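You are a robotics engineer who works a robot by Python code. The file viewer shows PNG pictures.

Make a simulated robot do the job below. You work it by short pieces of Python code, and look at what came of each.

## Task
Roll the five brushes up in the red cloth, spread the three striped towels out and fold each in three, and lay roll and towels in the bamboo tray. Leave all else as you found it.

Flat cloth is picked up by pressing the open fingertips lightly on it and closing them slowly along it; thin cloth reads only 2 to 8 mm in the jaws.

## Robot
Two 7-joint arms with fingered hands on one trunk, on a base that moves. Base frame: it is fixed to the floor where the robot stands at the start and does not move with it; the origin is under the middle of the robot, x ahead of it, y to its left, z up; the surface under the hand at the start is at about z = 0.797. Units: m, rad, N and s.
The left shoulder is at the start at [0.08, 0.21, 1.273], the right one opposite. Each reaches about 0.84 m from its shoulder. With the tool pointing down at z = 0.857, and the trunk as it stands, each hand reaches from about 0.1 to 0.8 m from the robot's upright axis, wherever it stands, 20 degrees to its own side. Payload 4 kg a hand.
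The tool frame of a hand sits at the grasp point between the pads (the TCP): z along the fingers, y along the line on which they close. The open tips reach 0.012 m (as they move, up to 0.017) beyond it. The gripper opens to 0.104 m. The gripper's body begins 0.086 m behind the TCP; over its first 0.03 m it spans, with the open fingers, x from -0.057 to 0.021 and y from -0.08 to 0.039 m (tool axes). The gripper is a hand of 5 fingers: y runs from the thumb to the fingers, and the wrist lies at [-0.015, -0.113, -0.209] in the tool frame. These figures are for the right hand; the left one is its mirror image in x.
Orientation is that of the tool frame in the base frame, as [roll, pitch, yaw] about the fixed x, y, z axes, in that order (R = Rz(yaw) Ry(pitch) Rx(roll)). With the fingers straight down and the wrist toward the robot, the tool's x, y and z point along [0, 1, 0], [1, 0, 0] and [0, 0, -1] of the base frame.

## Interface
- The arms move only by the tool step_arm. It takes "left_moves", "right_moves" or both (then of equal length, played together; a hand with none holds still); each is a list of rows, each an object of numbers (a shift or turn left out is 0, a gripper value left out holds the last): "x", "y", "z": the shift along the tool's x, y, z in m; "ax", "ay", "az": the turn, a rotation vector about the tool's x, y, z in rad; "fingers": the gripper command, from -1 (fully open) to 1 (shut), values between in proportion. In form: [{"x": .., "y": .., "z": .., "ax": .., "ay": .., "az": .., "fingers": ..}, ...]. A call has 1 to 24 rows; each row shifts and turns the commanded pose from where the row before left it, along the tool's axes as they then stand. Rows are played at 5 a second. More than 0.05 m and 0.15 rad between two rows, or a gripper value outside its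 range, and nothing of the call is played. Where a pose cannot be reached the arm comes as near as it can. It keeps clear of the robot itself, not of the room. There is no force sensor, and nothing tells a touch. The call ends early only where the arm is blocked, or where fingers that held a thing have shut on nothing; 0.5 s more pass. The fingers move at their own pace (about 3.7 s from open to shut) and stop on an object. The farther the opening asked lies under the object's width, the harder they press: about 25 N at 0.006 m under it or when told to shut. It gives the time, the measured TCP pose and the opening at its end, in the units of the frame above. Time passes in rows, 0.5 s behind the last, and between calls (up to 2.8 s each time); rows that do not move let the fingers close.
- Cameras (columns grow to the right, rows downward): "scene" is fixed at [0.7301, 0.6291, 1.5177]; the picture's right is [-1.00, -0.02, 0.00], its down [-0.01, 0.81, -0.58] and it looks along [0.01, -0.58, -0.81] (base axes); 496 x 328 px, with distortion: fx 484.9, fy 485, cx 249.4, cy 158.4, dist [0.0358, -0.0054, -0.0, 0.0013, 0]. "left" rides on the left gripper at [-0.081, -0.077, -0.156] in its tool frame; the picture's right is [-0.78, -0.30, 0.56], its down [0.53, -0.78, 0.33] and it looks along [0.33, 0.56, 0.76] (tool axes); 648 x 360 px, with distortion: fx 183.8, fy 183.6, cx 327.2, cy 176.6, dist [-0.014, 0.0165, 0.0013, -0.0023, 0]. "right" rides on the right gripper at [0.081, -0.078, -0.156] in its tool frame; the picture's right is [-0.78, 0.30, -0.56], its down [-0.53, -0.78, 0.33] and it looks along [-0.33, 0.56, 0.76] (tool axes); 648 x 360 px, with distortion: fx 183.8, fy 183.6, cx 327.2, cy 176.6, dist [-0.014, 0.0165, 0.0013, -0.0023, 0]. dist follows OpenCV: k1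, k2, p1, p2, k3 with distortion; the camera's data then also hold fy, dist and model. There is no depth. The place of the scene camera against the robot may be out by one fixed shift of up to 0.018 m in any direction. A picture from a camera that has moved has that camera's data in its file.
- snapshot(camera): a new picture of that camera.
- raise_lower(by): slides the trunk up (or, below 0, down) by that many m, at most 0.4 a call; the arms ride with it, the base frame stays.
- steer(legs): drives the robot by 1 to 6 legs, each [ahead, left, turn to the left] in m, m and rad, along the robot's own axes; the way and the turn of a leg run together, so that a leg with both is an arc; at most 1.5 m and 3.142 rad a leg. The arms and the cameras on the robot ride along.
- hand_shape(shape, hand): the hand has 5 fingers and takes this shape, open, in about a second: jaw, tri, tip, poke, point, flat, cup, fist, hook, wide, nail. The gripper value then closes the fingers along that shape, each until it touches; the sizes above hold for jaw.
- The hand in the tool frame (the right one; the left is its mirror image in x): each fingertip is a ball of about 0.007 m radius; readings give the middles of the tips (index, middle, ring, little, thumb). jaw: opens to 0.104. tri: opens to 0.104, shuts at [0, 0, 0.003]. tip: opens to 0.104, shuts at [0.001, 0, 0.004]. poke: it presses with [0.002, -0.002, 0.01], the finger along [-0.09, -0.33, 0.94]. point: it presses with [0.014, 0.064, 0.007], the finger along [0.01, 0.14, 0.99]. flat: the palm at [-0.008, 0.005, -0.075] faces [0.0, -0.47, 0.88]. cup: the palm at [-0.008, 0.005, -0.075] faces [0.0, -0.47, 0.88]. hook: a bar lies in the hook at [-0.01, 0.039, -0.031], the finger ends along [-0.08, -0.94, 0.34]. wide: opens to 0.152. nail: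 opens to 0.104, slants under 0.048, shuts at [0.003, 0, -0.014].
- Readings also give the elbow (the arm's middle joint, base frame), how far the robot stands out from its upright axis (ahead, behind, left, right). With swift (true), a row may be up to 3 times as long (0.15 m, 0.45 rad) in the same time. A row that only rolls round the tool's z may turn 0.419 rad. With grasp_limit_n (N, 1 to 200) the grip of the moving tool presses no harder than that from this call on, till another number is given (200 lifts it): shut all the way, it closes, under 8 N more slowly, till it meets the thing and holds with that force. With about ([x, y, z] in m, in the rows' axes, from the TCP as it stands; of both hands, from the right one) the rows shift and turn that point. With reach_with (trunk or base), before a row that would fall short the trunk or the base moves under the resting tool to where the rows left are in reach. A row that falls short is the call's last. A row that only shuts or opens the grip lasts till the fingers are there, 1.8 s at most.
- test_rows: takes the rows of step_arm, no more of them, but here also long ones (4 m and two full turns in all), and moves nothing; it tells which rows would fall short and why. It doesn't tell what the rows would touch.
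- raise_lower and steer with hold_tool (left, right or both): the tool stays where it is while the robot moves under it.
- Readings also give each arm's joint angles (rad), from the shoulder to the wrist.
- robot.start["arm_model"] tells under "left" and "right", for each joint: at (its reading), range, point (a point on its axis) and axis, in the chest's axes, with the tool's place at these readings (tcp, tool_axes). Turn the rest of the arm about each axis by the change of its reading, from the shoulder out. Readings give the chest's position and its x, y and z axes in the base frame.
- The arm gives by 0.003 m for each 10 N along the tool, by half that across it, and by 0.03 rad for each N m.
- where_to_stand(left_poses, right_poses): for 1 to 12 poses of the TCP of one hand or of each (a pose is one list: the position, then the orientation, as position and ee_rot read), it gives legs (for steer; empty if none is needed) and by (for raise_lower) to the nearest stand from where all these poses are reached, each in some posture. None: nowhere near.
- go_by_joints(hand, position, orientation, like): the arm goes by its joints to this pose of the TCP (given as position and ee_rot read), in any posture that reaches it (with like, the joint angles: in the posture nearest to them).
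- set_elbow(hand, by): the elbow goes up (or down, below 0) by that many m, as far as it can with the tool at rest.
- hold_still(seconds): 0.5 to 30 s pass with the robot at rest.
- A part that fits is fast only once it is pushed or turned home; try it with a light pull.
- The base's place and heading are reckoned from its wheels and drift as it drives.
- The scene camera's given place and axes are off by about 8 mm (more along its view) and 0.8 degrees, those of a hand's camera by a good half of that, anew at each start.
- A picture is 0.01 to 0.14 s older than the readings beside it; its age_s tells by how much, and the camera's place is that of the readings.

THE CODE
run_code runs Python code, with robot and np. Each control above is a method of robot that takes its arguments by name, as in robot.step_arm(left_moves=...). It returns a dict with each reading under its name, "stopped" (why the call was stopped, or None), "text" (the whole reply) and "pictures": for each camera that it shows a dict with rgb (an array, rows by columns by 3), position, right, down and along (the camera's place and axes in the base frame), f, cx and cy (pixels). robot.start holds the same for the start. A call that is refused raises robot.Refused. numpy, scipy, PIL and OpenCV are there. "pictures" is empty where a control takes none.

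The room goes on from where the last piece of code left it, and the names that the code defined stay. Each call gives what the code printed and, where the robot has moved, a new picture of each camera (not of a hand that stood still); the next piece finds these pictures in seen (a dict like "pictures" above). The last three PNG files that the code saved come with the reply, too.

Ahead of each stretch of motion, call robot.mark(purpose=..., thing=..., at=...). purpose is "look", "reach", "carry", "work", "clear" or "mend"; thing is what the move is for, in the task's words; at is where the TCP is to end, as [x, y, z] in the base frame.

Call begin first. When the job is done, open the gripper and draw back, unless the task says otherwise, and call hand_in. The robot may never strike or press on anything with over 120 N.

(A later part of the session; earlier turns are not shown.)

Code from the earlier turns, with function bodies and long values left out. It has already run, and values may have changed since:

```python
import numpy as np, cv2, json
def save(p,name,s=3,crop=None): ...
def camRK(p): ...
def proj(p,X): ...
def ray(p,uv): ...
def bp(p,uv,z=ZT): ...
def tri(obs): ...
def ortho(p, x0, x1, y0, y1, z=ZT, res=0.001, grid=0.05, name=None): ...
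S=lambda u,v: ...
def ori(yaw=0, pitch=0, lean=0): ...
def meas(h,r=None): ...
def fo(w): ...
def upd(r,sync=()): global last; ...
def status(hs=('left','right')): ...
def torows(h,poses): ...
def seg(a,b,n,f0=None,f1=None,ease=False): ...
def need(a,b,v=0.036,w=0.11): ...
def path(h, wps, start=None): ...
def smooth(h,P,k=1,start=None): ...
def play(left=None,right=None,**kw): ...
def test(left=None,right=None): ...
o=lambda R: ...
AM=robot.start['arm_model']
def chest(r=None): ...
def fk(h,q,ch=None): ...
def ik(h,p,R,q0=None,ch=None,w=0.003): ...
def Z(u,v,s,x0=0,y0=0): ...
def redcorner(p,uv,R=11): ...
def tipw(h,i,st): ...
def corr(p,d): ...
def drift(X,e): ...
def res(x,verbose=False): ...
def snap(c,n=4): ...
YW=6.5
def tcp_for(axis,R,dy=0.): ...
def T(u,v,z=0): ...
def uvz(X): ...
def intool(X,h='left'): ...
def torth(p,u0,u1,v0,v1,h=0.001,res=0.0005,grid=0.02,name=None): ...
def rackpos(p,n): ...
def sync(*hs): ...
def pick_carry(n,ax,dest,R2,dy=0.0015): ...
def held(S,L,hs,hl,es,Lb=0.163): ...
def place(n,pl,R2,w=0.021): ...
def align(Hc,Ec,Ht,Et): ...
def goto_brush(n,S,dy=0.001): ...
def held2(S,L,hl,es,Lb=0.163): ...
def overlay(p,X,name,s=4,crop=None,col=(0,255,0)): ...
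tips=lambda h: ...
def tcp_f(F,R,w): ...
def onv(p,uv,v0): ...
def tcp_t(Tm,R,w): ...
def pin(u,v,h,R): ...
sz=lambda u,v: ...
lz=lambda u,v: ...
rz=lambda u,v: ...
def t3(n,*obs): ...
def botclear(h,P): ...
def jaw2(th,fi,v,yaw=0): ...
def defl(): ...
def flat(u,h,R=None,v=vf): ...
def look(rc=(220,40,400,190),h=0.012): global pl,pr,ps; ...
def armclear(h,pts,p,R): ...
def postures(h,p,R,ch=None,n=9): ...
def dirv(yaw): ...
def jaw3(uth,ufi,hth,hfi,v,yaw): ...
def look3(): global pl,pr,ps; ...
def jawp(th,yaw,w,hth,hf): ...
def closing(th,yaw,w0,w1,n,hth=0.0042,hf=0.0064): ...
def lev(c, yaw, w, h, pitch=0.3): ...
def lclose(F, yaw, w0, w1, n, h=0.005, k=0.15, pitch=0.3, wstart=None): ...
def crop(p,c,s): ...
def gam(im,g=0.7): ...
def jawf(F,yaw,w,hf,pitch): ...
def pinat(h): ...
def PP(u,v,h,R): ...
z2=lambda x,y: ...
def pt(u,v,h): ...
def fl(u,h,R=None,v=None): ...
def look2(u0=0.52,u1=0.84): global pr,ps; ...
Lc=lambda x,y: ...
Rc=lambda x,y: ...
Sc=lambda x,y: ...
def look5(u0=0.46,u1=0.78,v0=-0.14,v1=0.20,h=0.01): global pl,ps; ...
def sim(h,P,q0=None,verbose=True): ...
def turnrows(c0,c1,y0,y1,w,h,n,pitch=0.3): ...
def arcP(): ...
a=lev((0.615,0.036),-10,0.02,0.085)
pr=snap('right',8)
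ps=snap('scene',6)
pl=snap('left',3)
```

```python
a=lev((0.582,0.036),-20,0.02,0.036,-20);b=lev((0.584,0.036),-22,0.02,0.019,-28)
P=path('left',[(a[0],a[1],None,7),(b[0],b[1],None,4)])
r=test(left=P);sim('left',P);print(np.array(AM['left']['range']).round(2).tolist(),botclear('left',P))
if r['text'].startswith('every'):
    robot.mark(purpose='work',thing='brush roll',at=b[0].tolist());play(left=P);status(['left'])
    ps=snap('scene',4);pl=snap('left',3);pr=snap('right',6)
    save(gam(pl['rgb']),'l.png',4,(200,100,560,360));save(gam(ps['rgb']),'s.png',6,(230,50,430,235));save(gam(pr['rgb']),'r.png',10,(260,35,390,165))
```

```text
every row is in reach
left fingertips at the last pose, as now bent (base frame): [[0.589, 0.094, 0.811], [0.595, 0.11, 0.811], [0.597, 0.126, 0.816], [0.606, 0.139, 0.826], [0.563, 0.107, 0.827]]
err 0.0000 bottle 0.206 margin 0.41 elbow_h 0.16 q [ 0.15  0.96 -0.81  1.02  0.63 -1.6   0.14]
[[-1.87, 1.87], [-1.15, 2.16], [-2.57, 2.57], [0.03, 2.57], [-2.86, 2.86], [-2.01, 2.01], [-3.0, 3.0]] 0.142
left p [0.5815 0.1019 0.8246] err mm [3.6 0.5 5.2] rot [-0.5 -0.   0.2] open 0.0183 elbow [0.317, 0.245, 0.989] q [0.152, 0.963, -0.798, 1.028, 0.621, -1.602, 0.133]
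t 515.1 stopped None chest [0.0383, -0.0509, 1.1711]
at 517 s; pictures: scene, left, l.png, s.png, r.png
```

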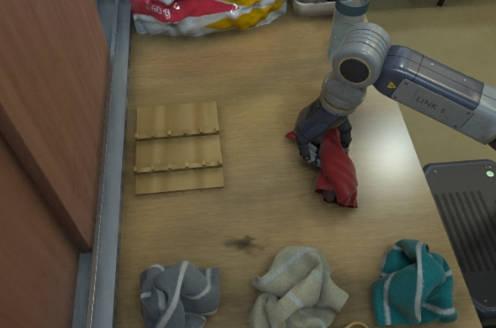

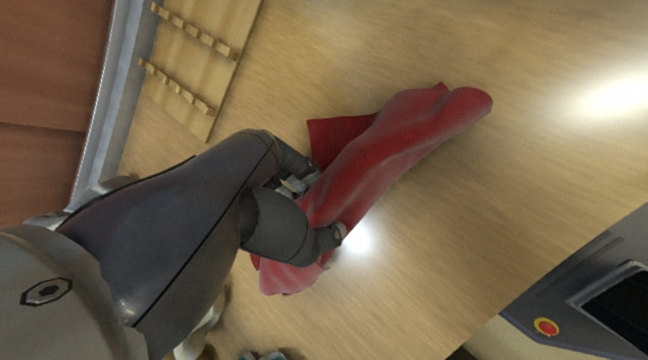

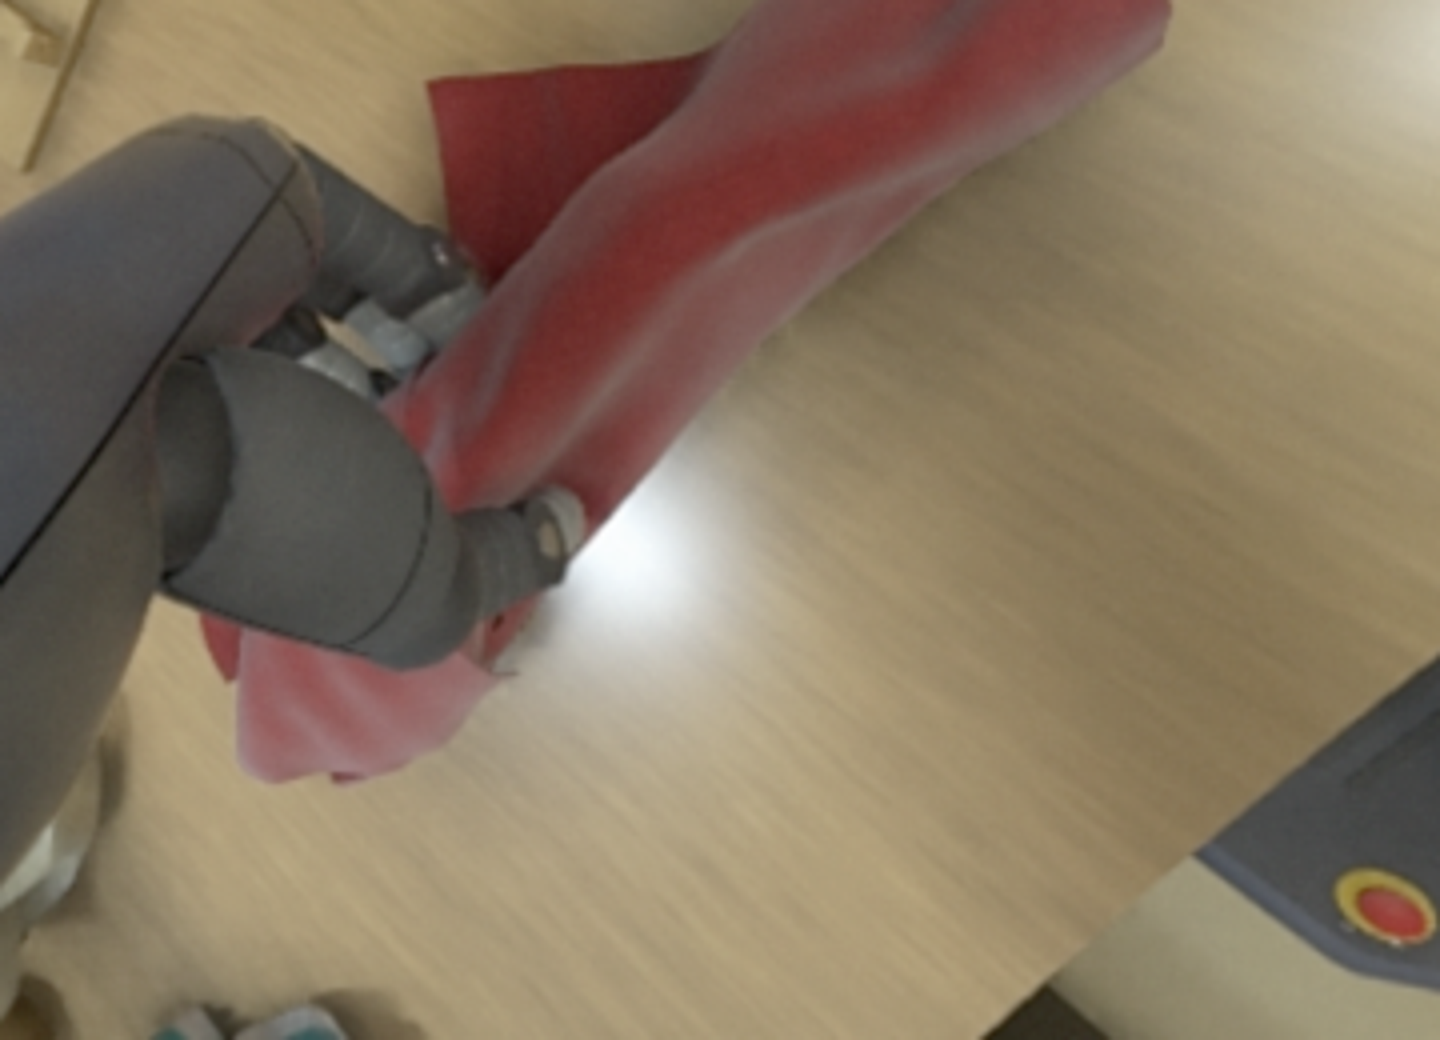

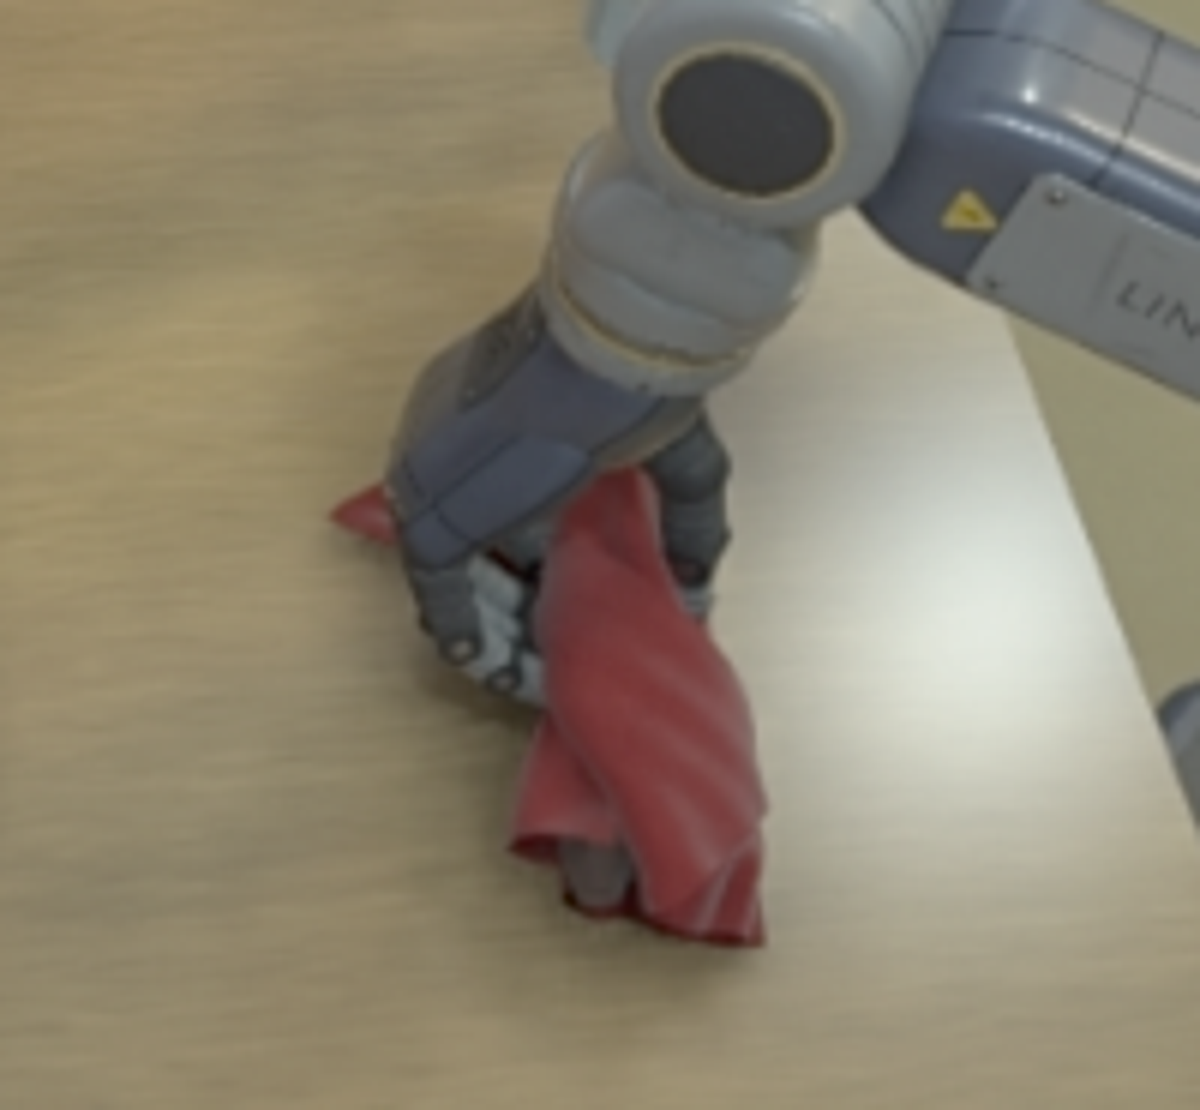

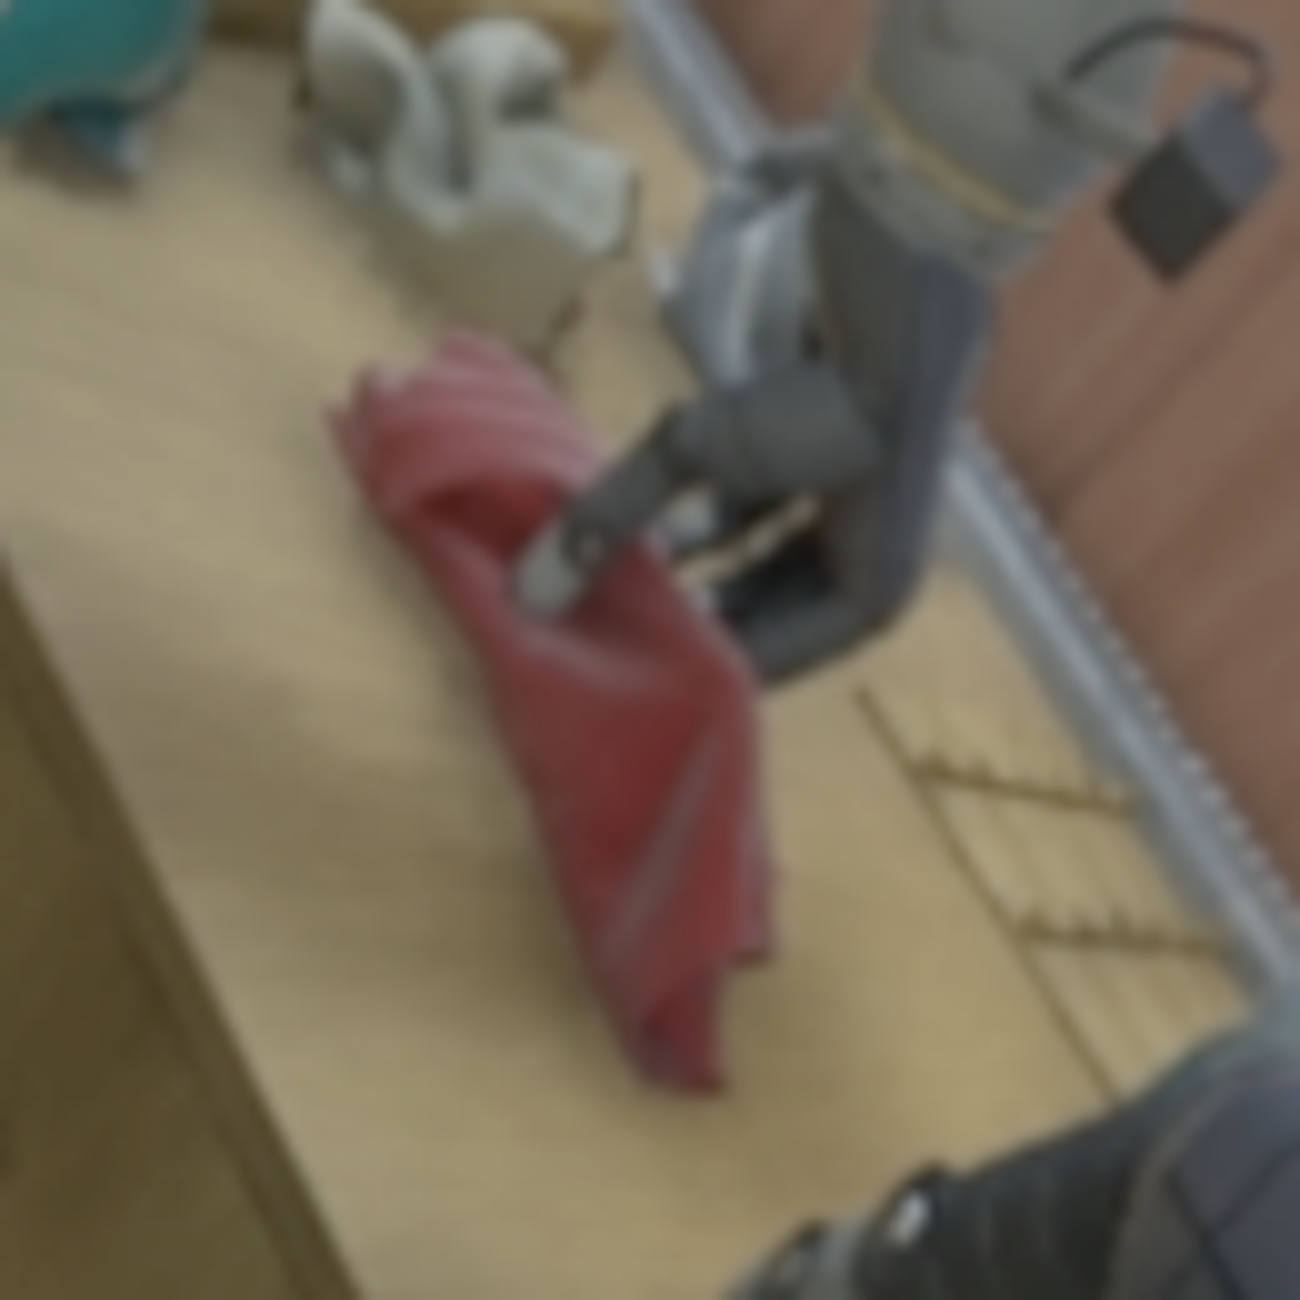

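```python
O=[lev((0.585,0.036),-22,0.030,0.024,-27),lev((0.586,0.036),-22,0.042,0.026,-24),lev((0.587,0.036),-22,0.052,0.028,-20),lev((0.587,0.036),-21,0.062,0.032,-15),lev((0.586,0.036),-20,0.068,0.045,-10),lev((0.583,0.037),-18,0.068,0.062,-5),lev((0.575,0.04),-15,0.064,0.08,0)]
e=lev((0.525,0.07),-5,0.05,0.085,22)
P=O+path('left',[(e[0],e[1],0.05,5)],start=O[-1][:2])
r=test(left=P)
if r['text'].startswith('every'):
    robot.mark(purpose='clear',thing='brush roll',at=e[0].tolist());play(left=P);status(['left'])
    ps=snap('scene',4);pl=snap('left',3);pr=snap('right',6)
    save(gam(pl['rgb']),'l.png',4,(200,100,560,360));save(gam(ps['rgb']),'s.png',7,(260,70,420,235));save(gam(pr['rgb']),'r.png',10,(260,35,390,165))
```

```text
every row is in reach
left fingertips at the last pose, as now bent (base frame): [[0.524, 0.125, 0.888], [0.529, 0.142, 0.889], [0.524, 0.158, 0.891], [0.519, 0.172, 0.902], [0.498, 0.13, 0.877]]
left p [0.515  0.1311 0.8868] err mm [2.7 2.2 1.3] rot [-0.1  0.1 -0. ] open 0.0507 elbow [0.084, 0.184, 0.87] q [0.714, 0.063, -0.97, 2.065, -0.131, -1.082, 0.19]
t 522.6 stopped None chest [0.0379, -0.0505, 1.17]
at 523 s; pictures: scene, left, l.png, s.png, r.png
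```

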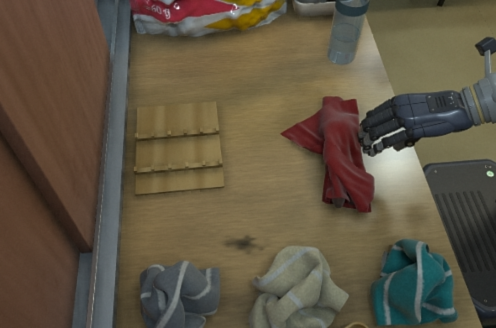

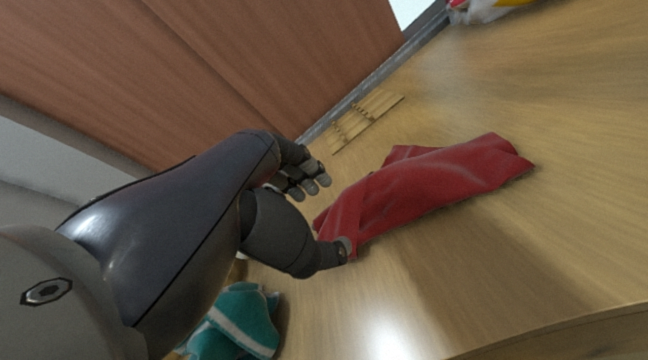

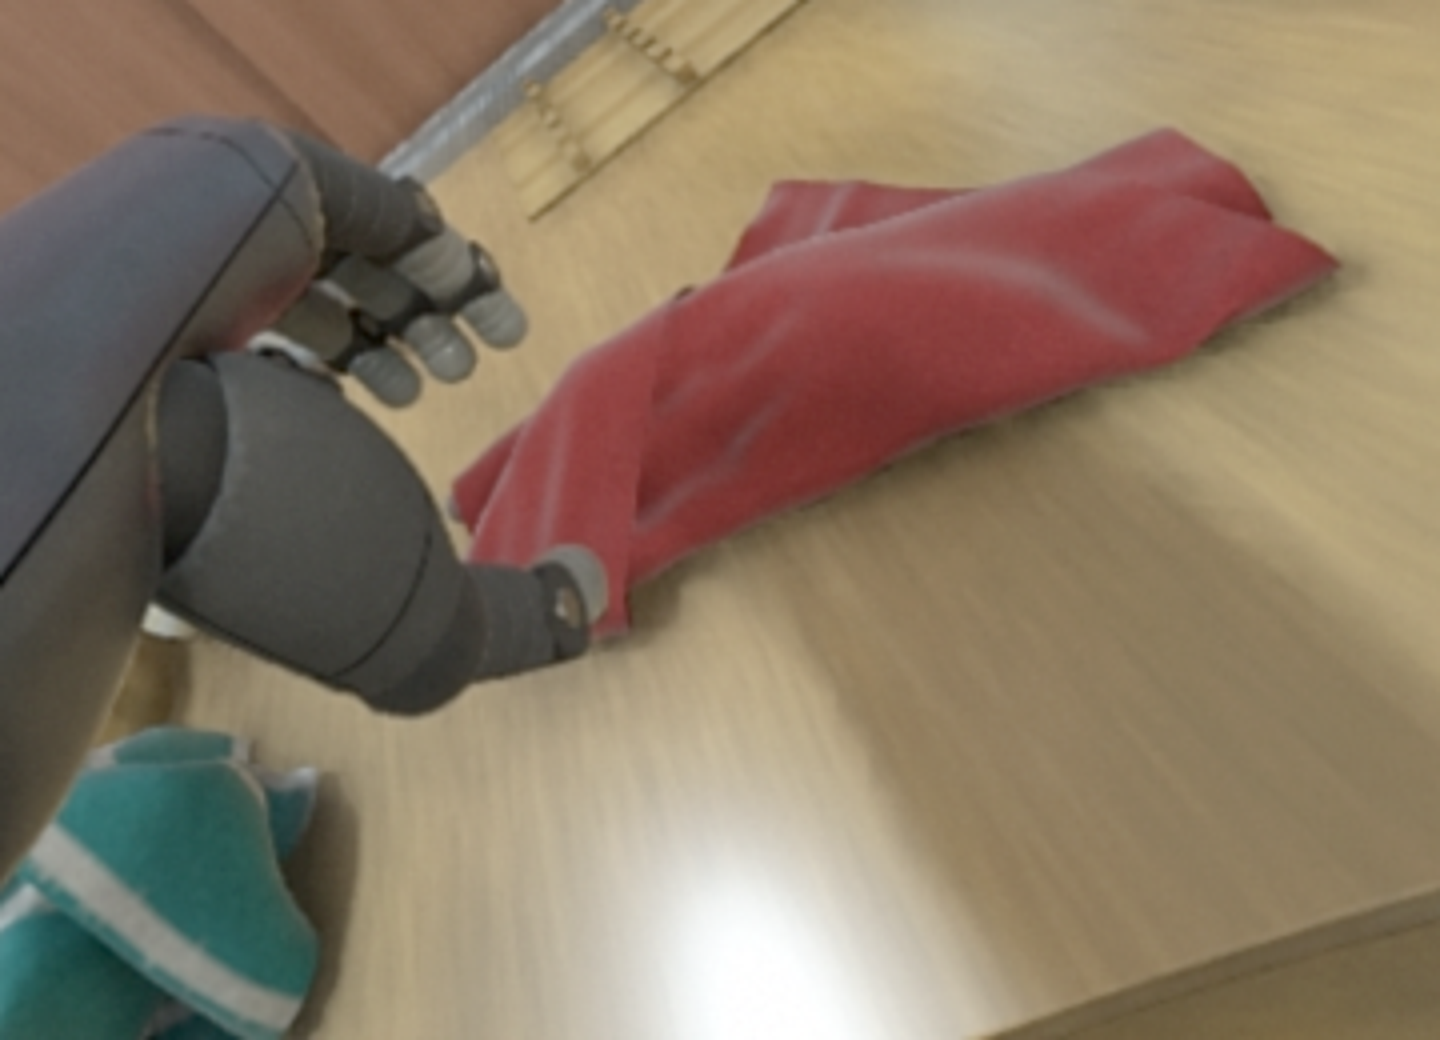

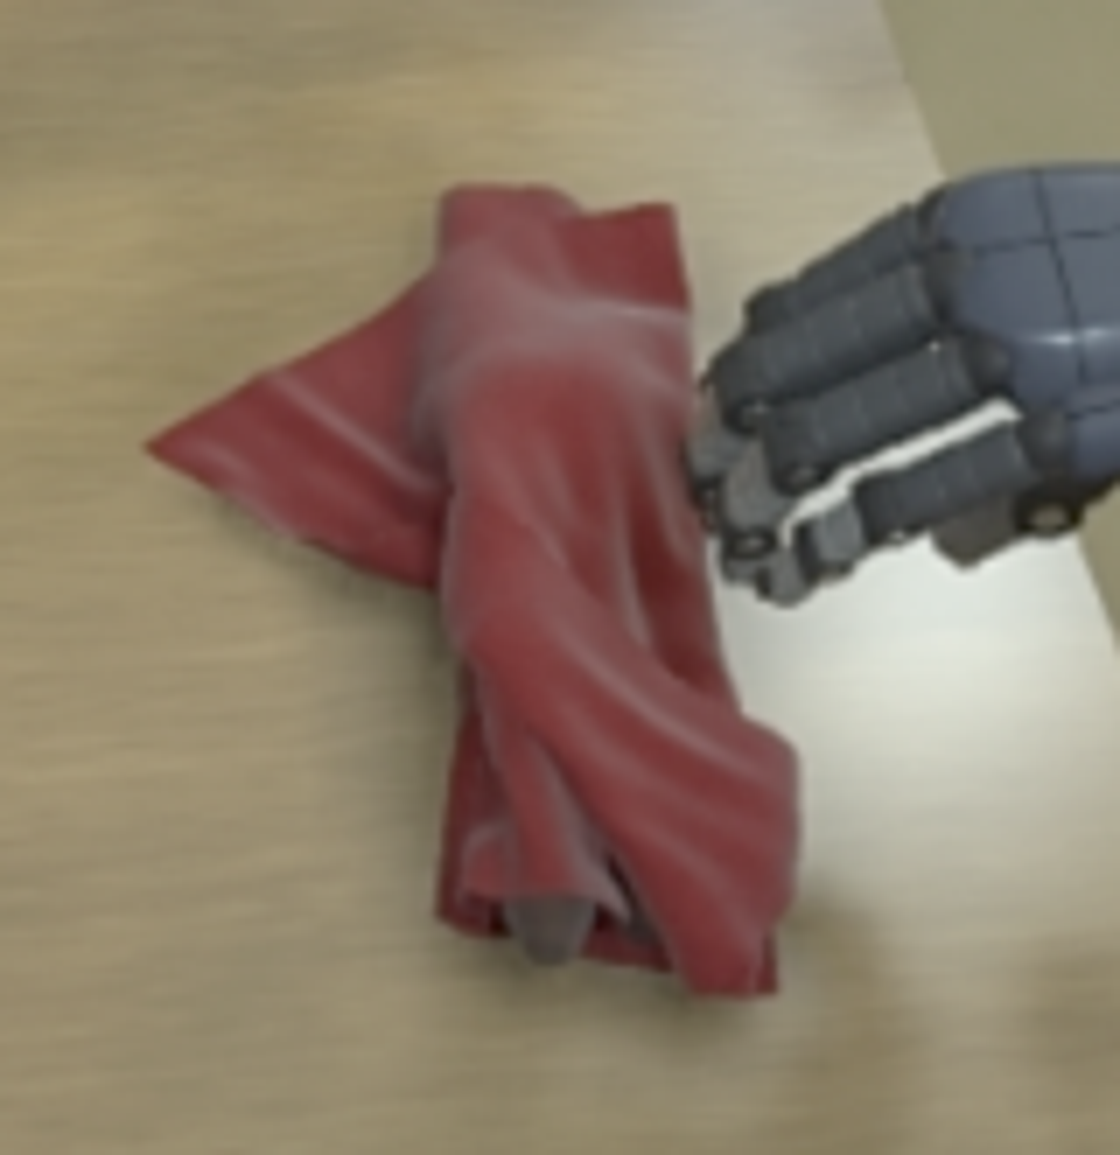

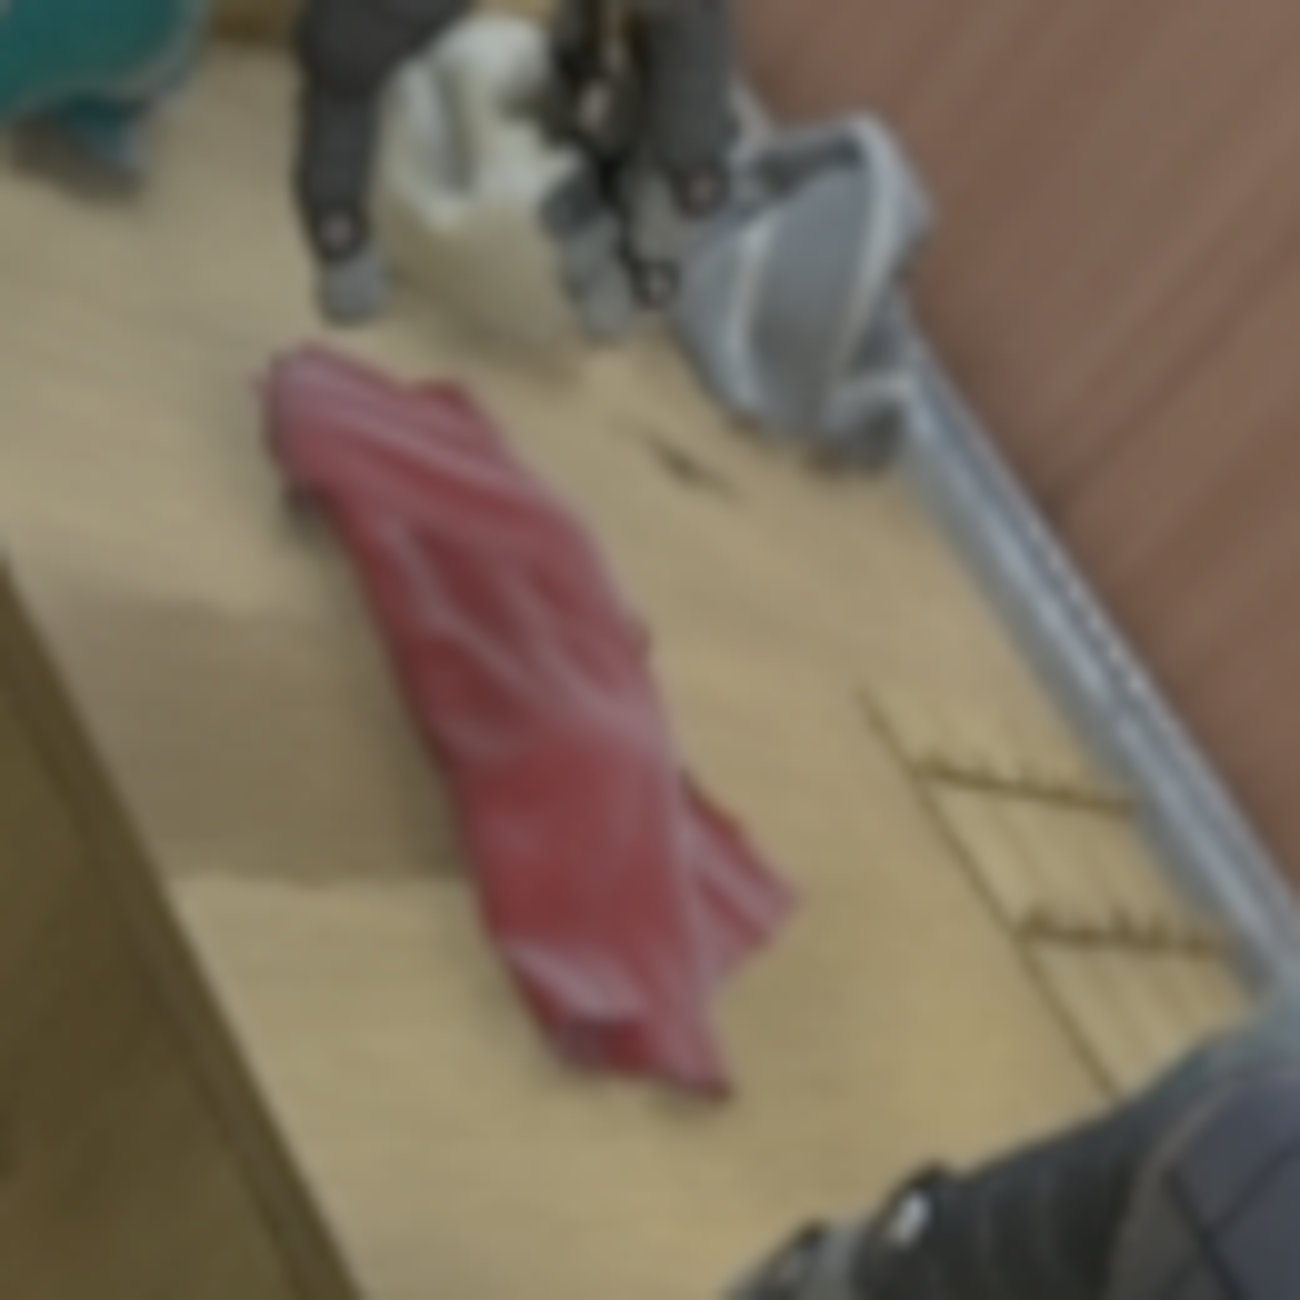

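```python
ps=snap('scene',8);pl=snap('left',6);pr=snap('right',8)
torth(ps,0.48,0.70,-0.12,0.18,0.012,0.0003,0.02,'o.png')
save(gam(pl['rgb']),'l.png',12,(310,190,400,280));save(gam(pr['rgb']),'r.png',20,(275,60,325,105))
t3('bend',(pl,(200+630/4,100+632/4)),(ps,(260+795/7,70+752/7)))
t3('bend',(pr,(260+290/10,35+480/10)),(ps,(260+795/7,70+752/7)))
t3('apex',(pl,(200+775/4,100+182/4)),(ps,(260+146/7,70+447/7)),(pr,(260+80,35+90)))
```

```text
bend [0.5244 0.0909 0.0094] [0.0033, 0.0033]
bend [0.5262 0.0907 0.0116] [0.0016, 0.0016]
apex [ 0.674  -0.0291 -0.0006] [0.0015, 0.001, 0.0008]
at 523 s; pictures: o.png, l.png, r.png
```

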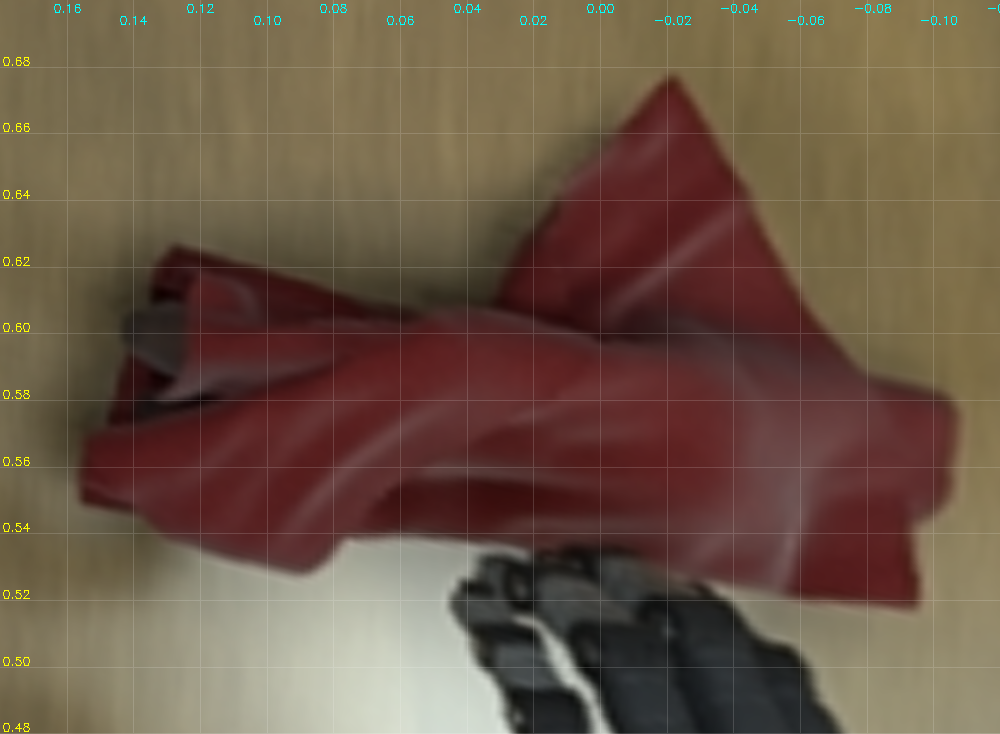

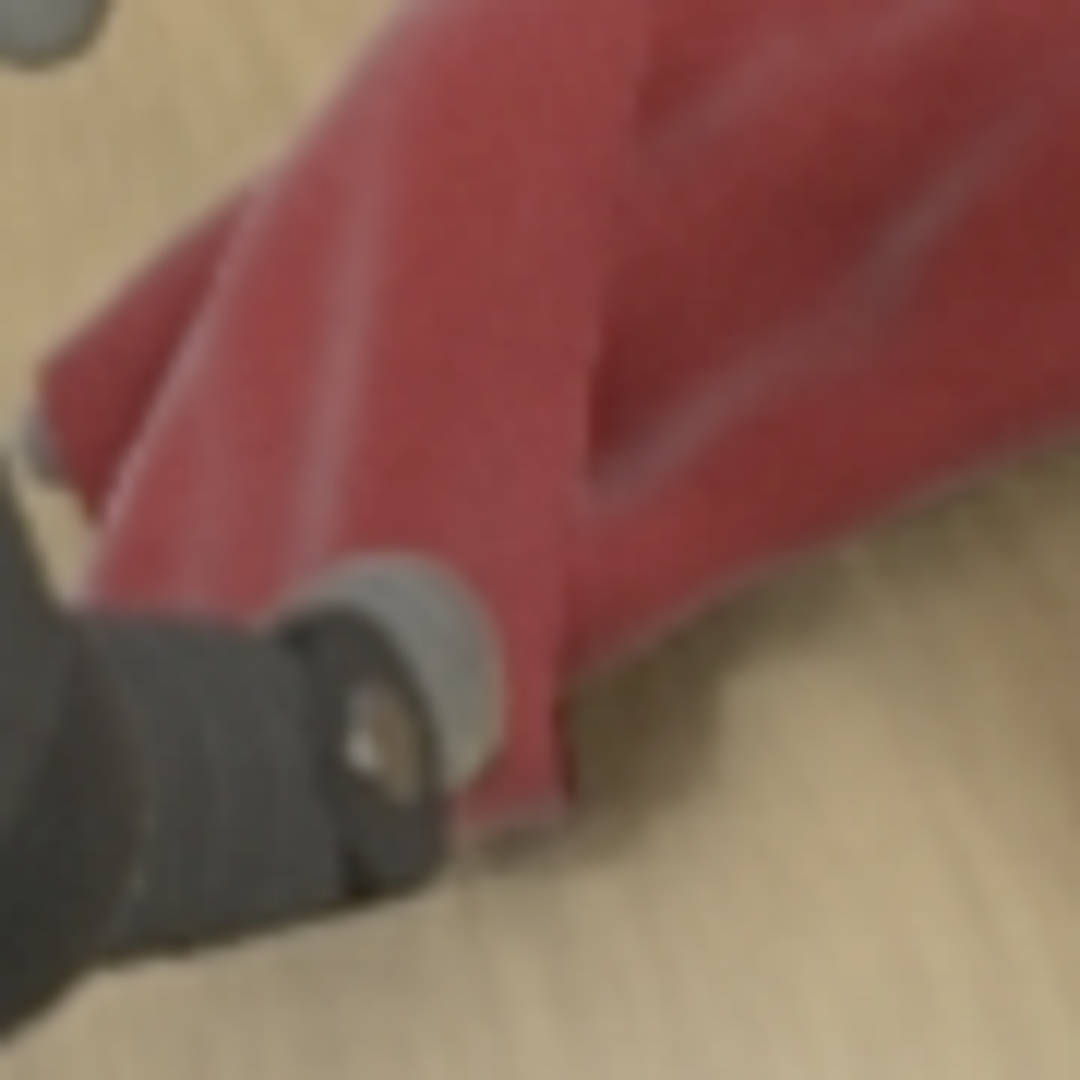

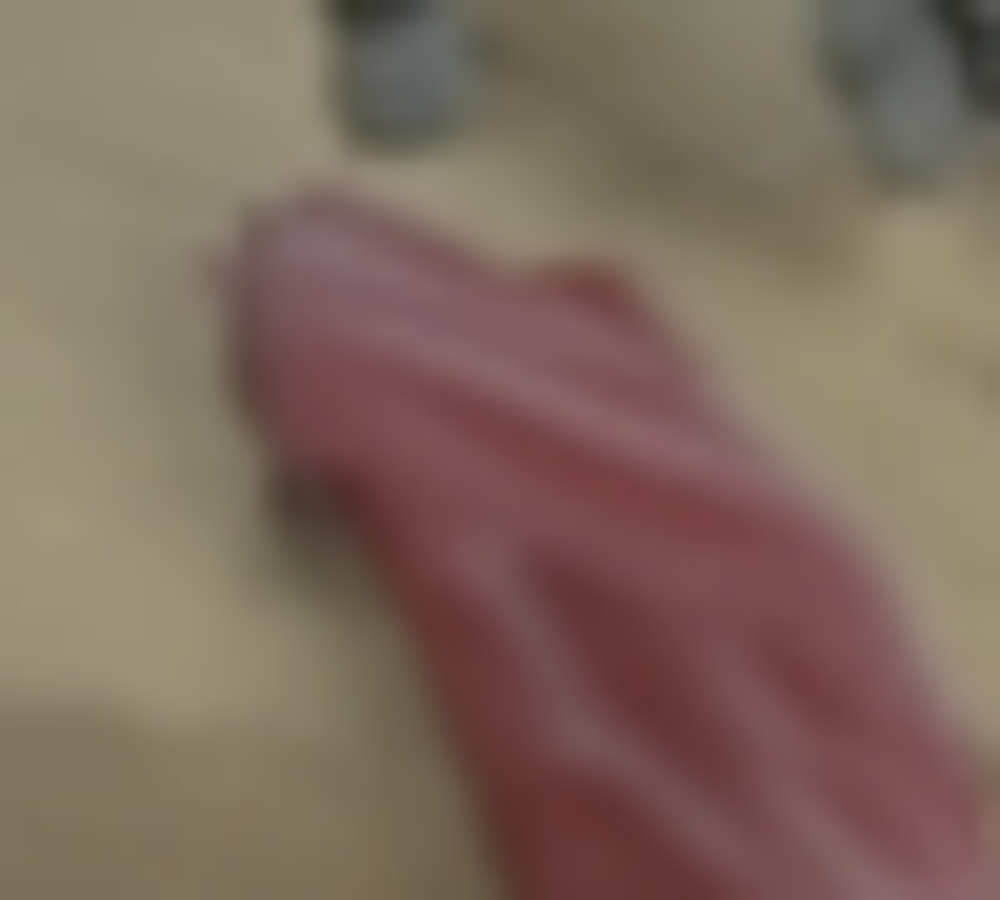

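```python
def jt(u,v,h,yaw,pitch,w,f='w',lean=0):
    R=ori(YW+yaw,pitch,lean);return (tcp_t(T(u,v,h),R,w),R,fo(w) if f=='w' else f)
a=jt(0.497,0.099,0.030,-8,40,0.034);b=jt(0.503,0.099,0.0062,-8,42,0.034);c_=jt(0.521,0.097,0.0062,-8,42,0.034)
P=path('left',[(a[0],a[1],0.034,5),(b[0],b[1],0.034,3),(c_[0],c_[1],0.034,3)])
C=[jt(0.521+0.002*k/5,0.097,0.0062,-8,42,w) for k,w in enumerate([0.028,0.022,0.016,0.011])]+[jt(0.523,0.097,0.0062,-8,42,0.005,1.0),jt(0.523,0.097,0.0062,-8,42,0.001,1.0),jt(0.523,0.097,0.0062,-8,42,0.001,1.0)]
r=test(left=P+C)
if r['text'].startswith('every'):
    robot.mark(purpose='reach',thing='red cloth',at=c_[0].tolist());play(left=P,grasp_limit_n=15);status(['left']);print([uvz(t).round(4) for t in tips('left')])
    ps=snap('scene',4);pl=snap('left',3);pr=snap('right',6)
    save(gam(pl['rgb']),'l.png',8,(270,140,420,290));save(gam(ps['rgb']),'s.png',9,(300,120,420,235));save(gam(pr['rgb']),'r.png',14,(260,45,340,125))
```

```text
every row is in reach
left fingertips at the last pose, as now bent (base frame): [[0.542, 0.15, 0.831], [0.541, 0.167, 0.831], [0.541, 0.183, 0.834], [0.534, 0.2, 0.844], [0.493, 0.158, 0.788]]
left p [0.5256 0.1559 0.8233] err mm [2.5 1.  1.3] rot [-0.1  0.2  0.1] open 0.0336 elbow [0.006, 0.123, 0.886] q [0.442, -0.265, -0.396, 1.806, 0.728, -0.269, -0.852]
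t 525.7 stopped None chest [0.0372, -0.0507, 1.1704]
[array([0.5591, 0.0867, 0.0395]), array([0.5617, 0.1036, 0.04  ]), array([0.5624, 0.1199, 0.0436]), array([0.5576, 0.1356, 0.053 ]), array([0.5234, 0.0977, 0.0071])]
at 526 s; pictures: scene, left, l.png, s.png, r.png
```

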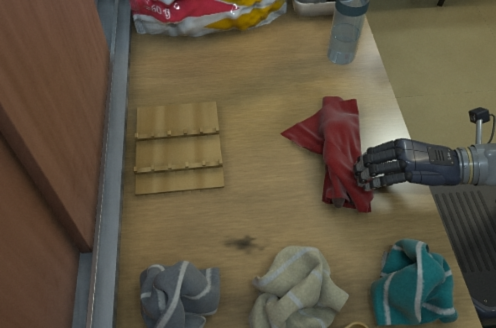

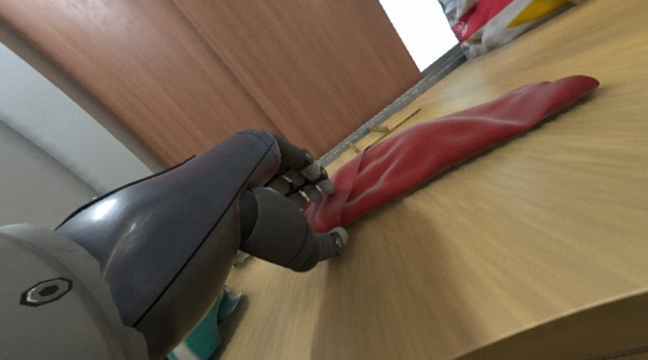

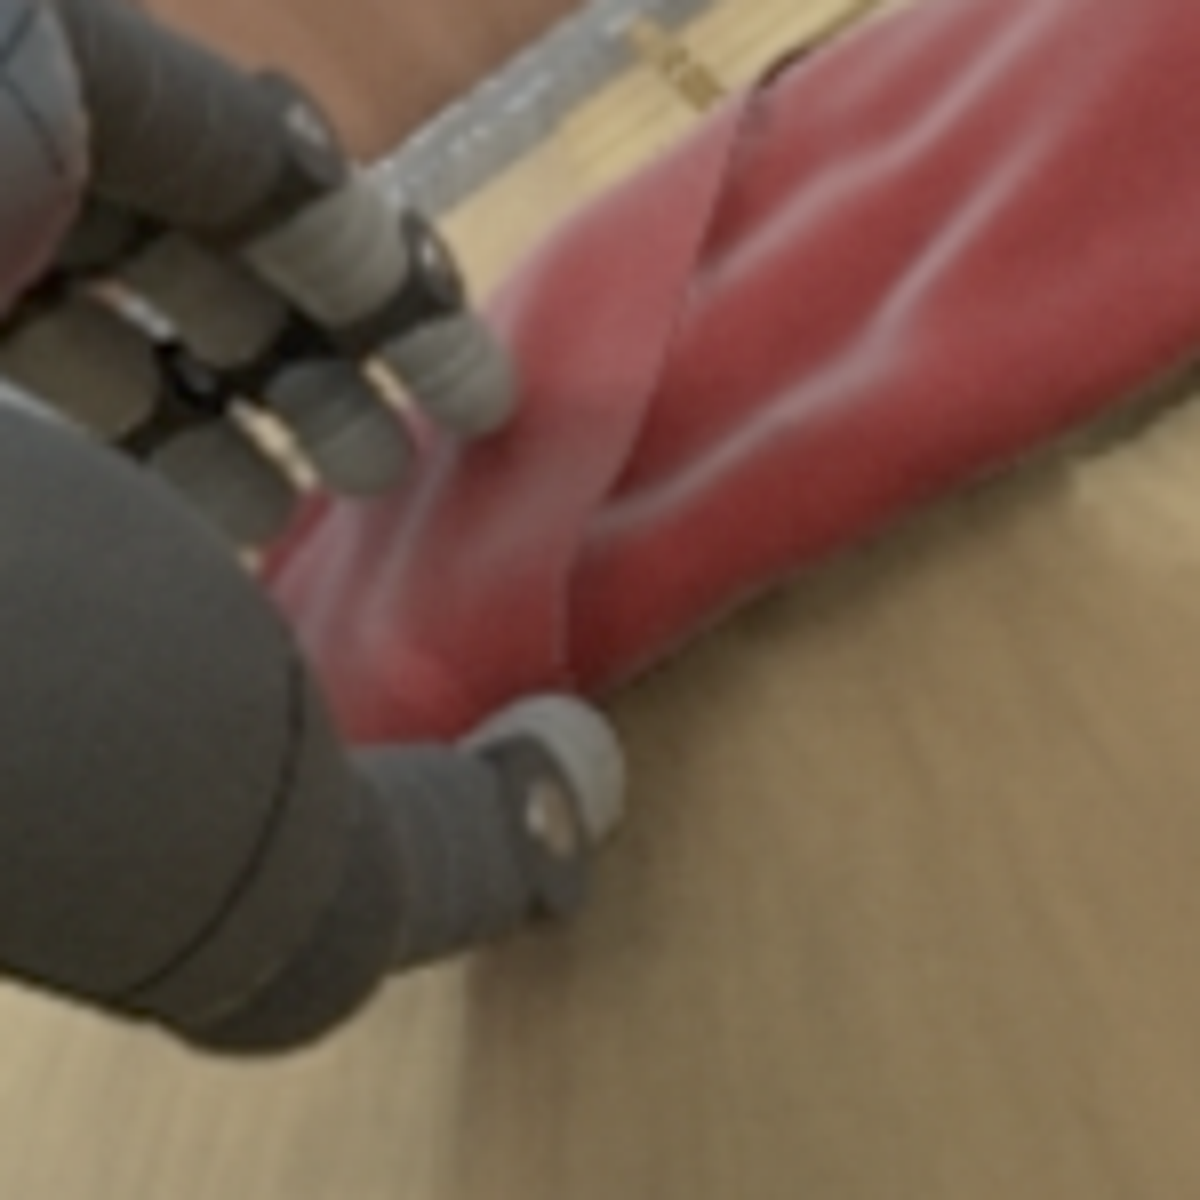

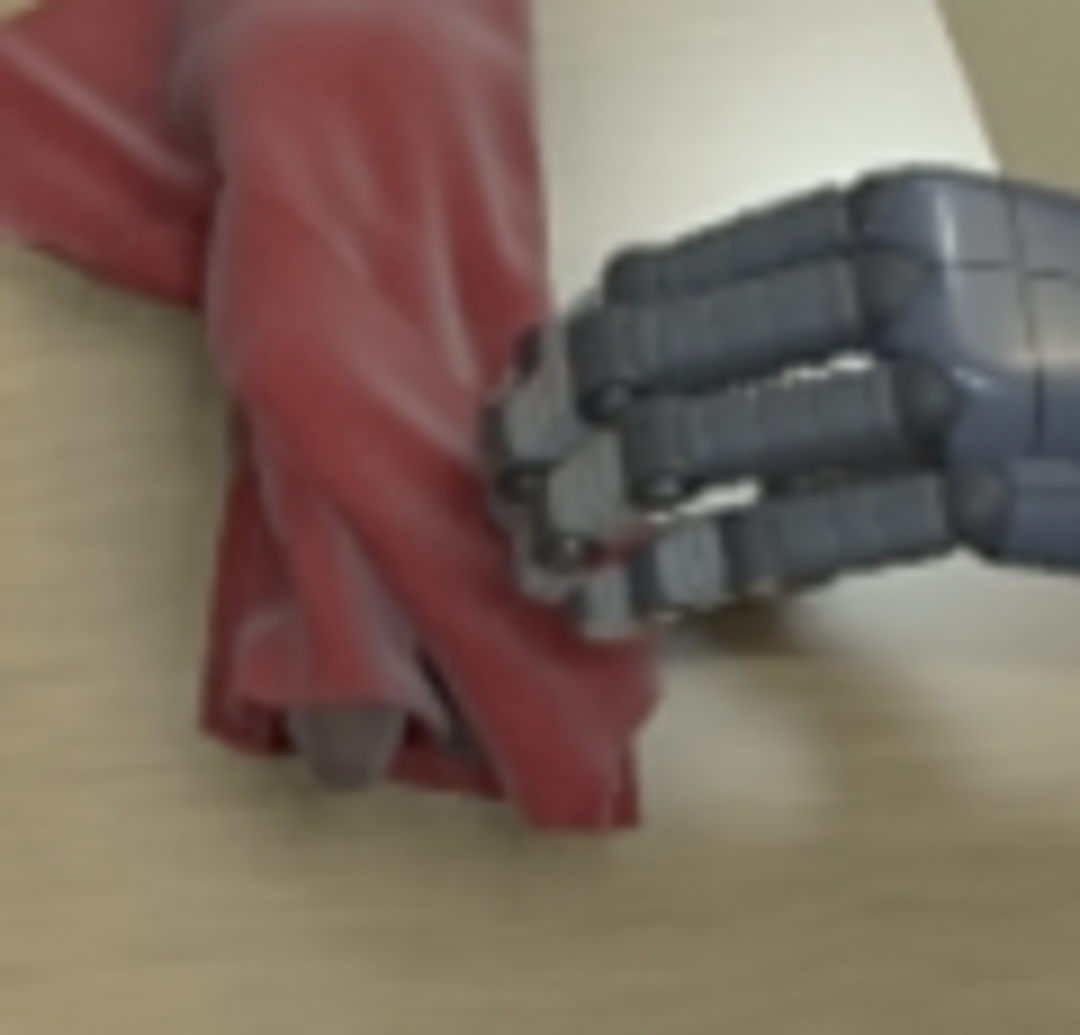

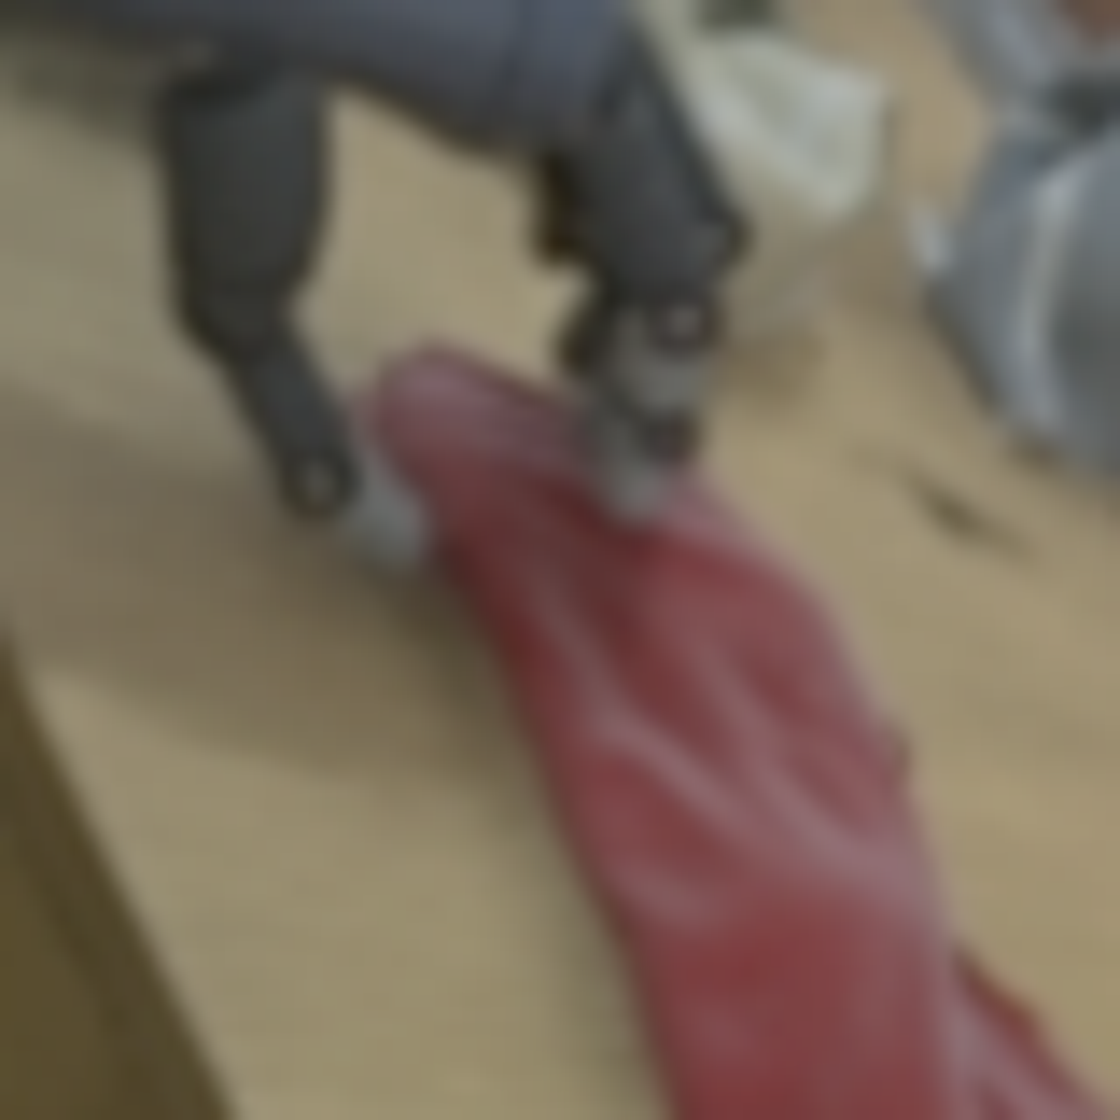

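```python
C=[jt(0.521,0.097,0.0062,-8,p_,w) for p_,w in[(37,0.034),(32,0.034),(32,0.028),(33,0.022),(34,0.016),(36,0.0115)]]+[jt(0.521,0.097,0.0062,-8,38,0.005,1.0),jt(0.521,0.097,0.0062,-8,38,0.001,1.0),jt(0.521,0.097,0.0062,-8,38,0.001,1.0),jt(0.521,0.097,0.0062,-8,38,0.001,1.0)]
L=[jt(0.521+0.004*k,0.097+0.001*k,0.0062+0.009*k,-8,38-1*k,0.001,1.0) for k in range(1,5)]
robot.mark(purpose='work',thing='red cloth',at=L[-1][0].tolist());play(left=C+L,grasp_limit_n=15);status(['left']);print([uvz(t).round(4) for t in tips('left')])
ps=snap('scene',4);pl=snap('left',3);pr=snap('right',6)
save(gam(pl['rgb']),'l.png',8,(270,140,420,290));save(gam(ps['rgb']),'s.png',9,(300,120,420,235));save(gam(pr['rgb']),'r.png',14,(260,45,340,125))
```

```text
left p [0.5298 0.1617 0.847 ] err mm [2.5 0.7 0.7] rot [-0.3  0.   0.3] open 0.0033 elbow [0.033, 0.124, 0.879] q [0.689, -0.188, -0.642, 1.916, 0.291, -0.564, -0.422]
t 529.0 stopped None chest [0.0376, -0.0507, 1.1704]
[array([0.554 , 0.0928, 0.0526]), array([0.5523, 0.1112, 0.0509]), array([0.5512, 0.1275, 0.0517]), array([0.5477, 0.144 , 0.063 ]), array([0.5419, 0.1002, 0.0483])]
at 530 s; pictures: scene, left, l.png, s.png, r.png
```

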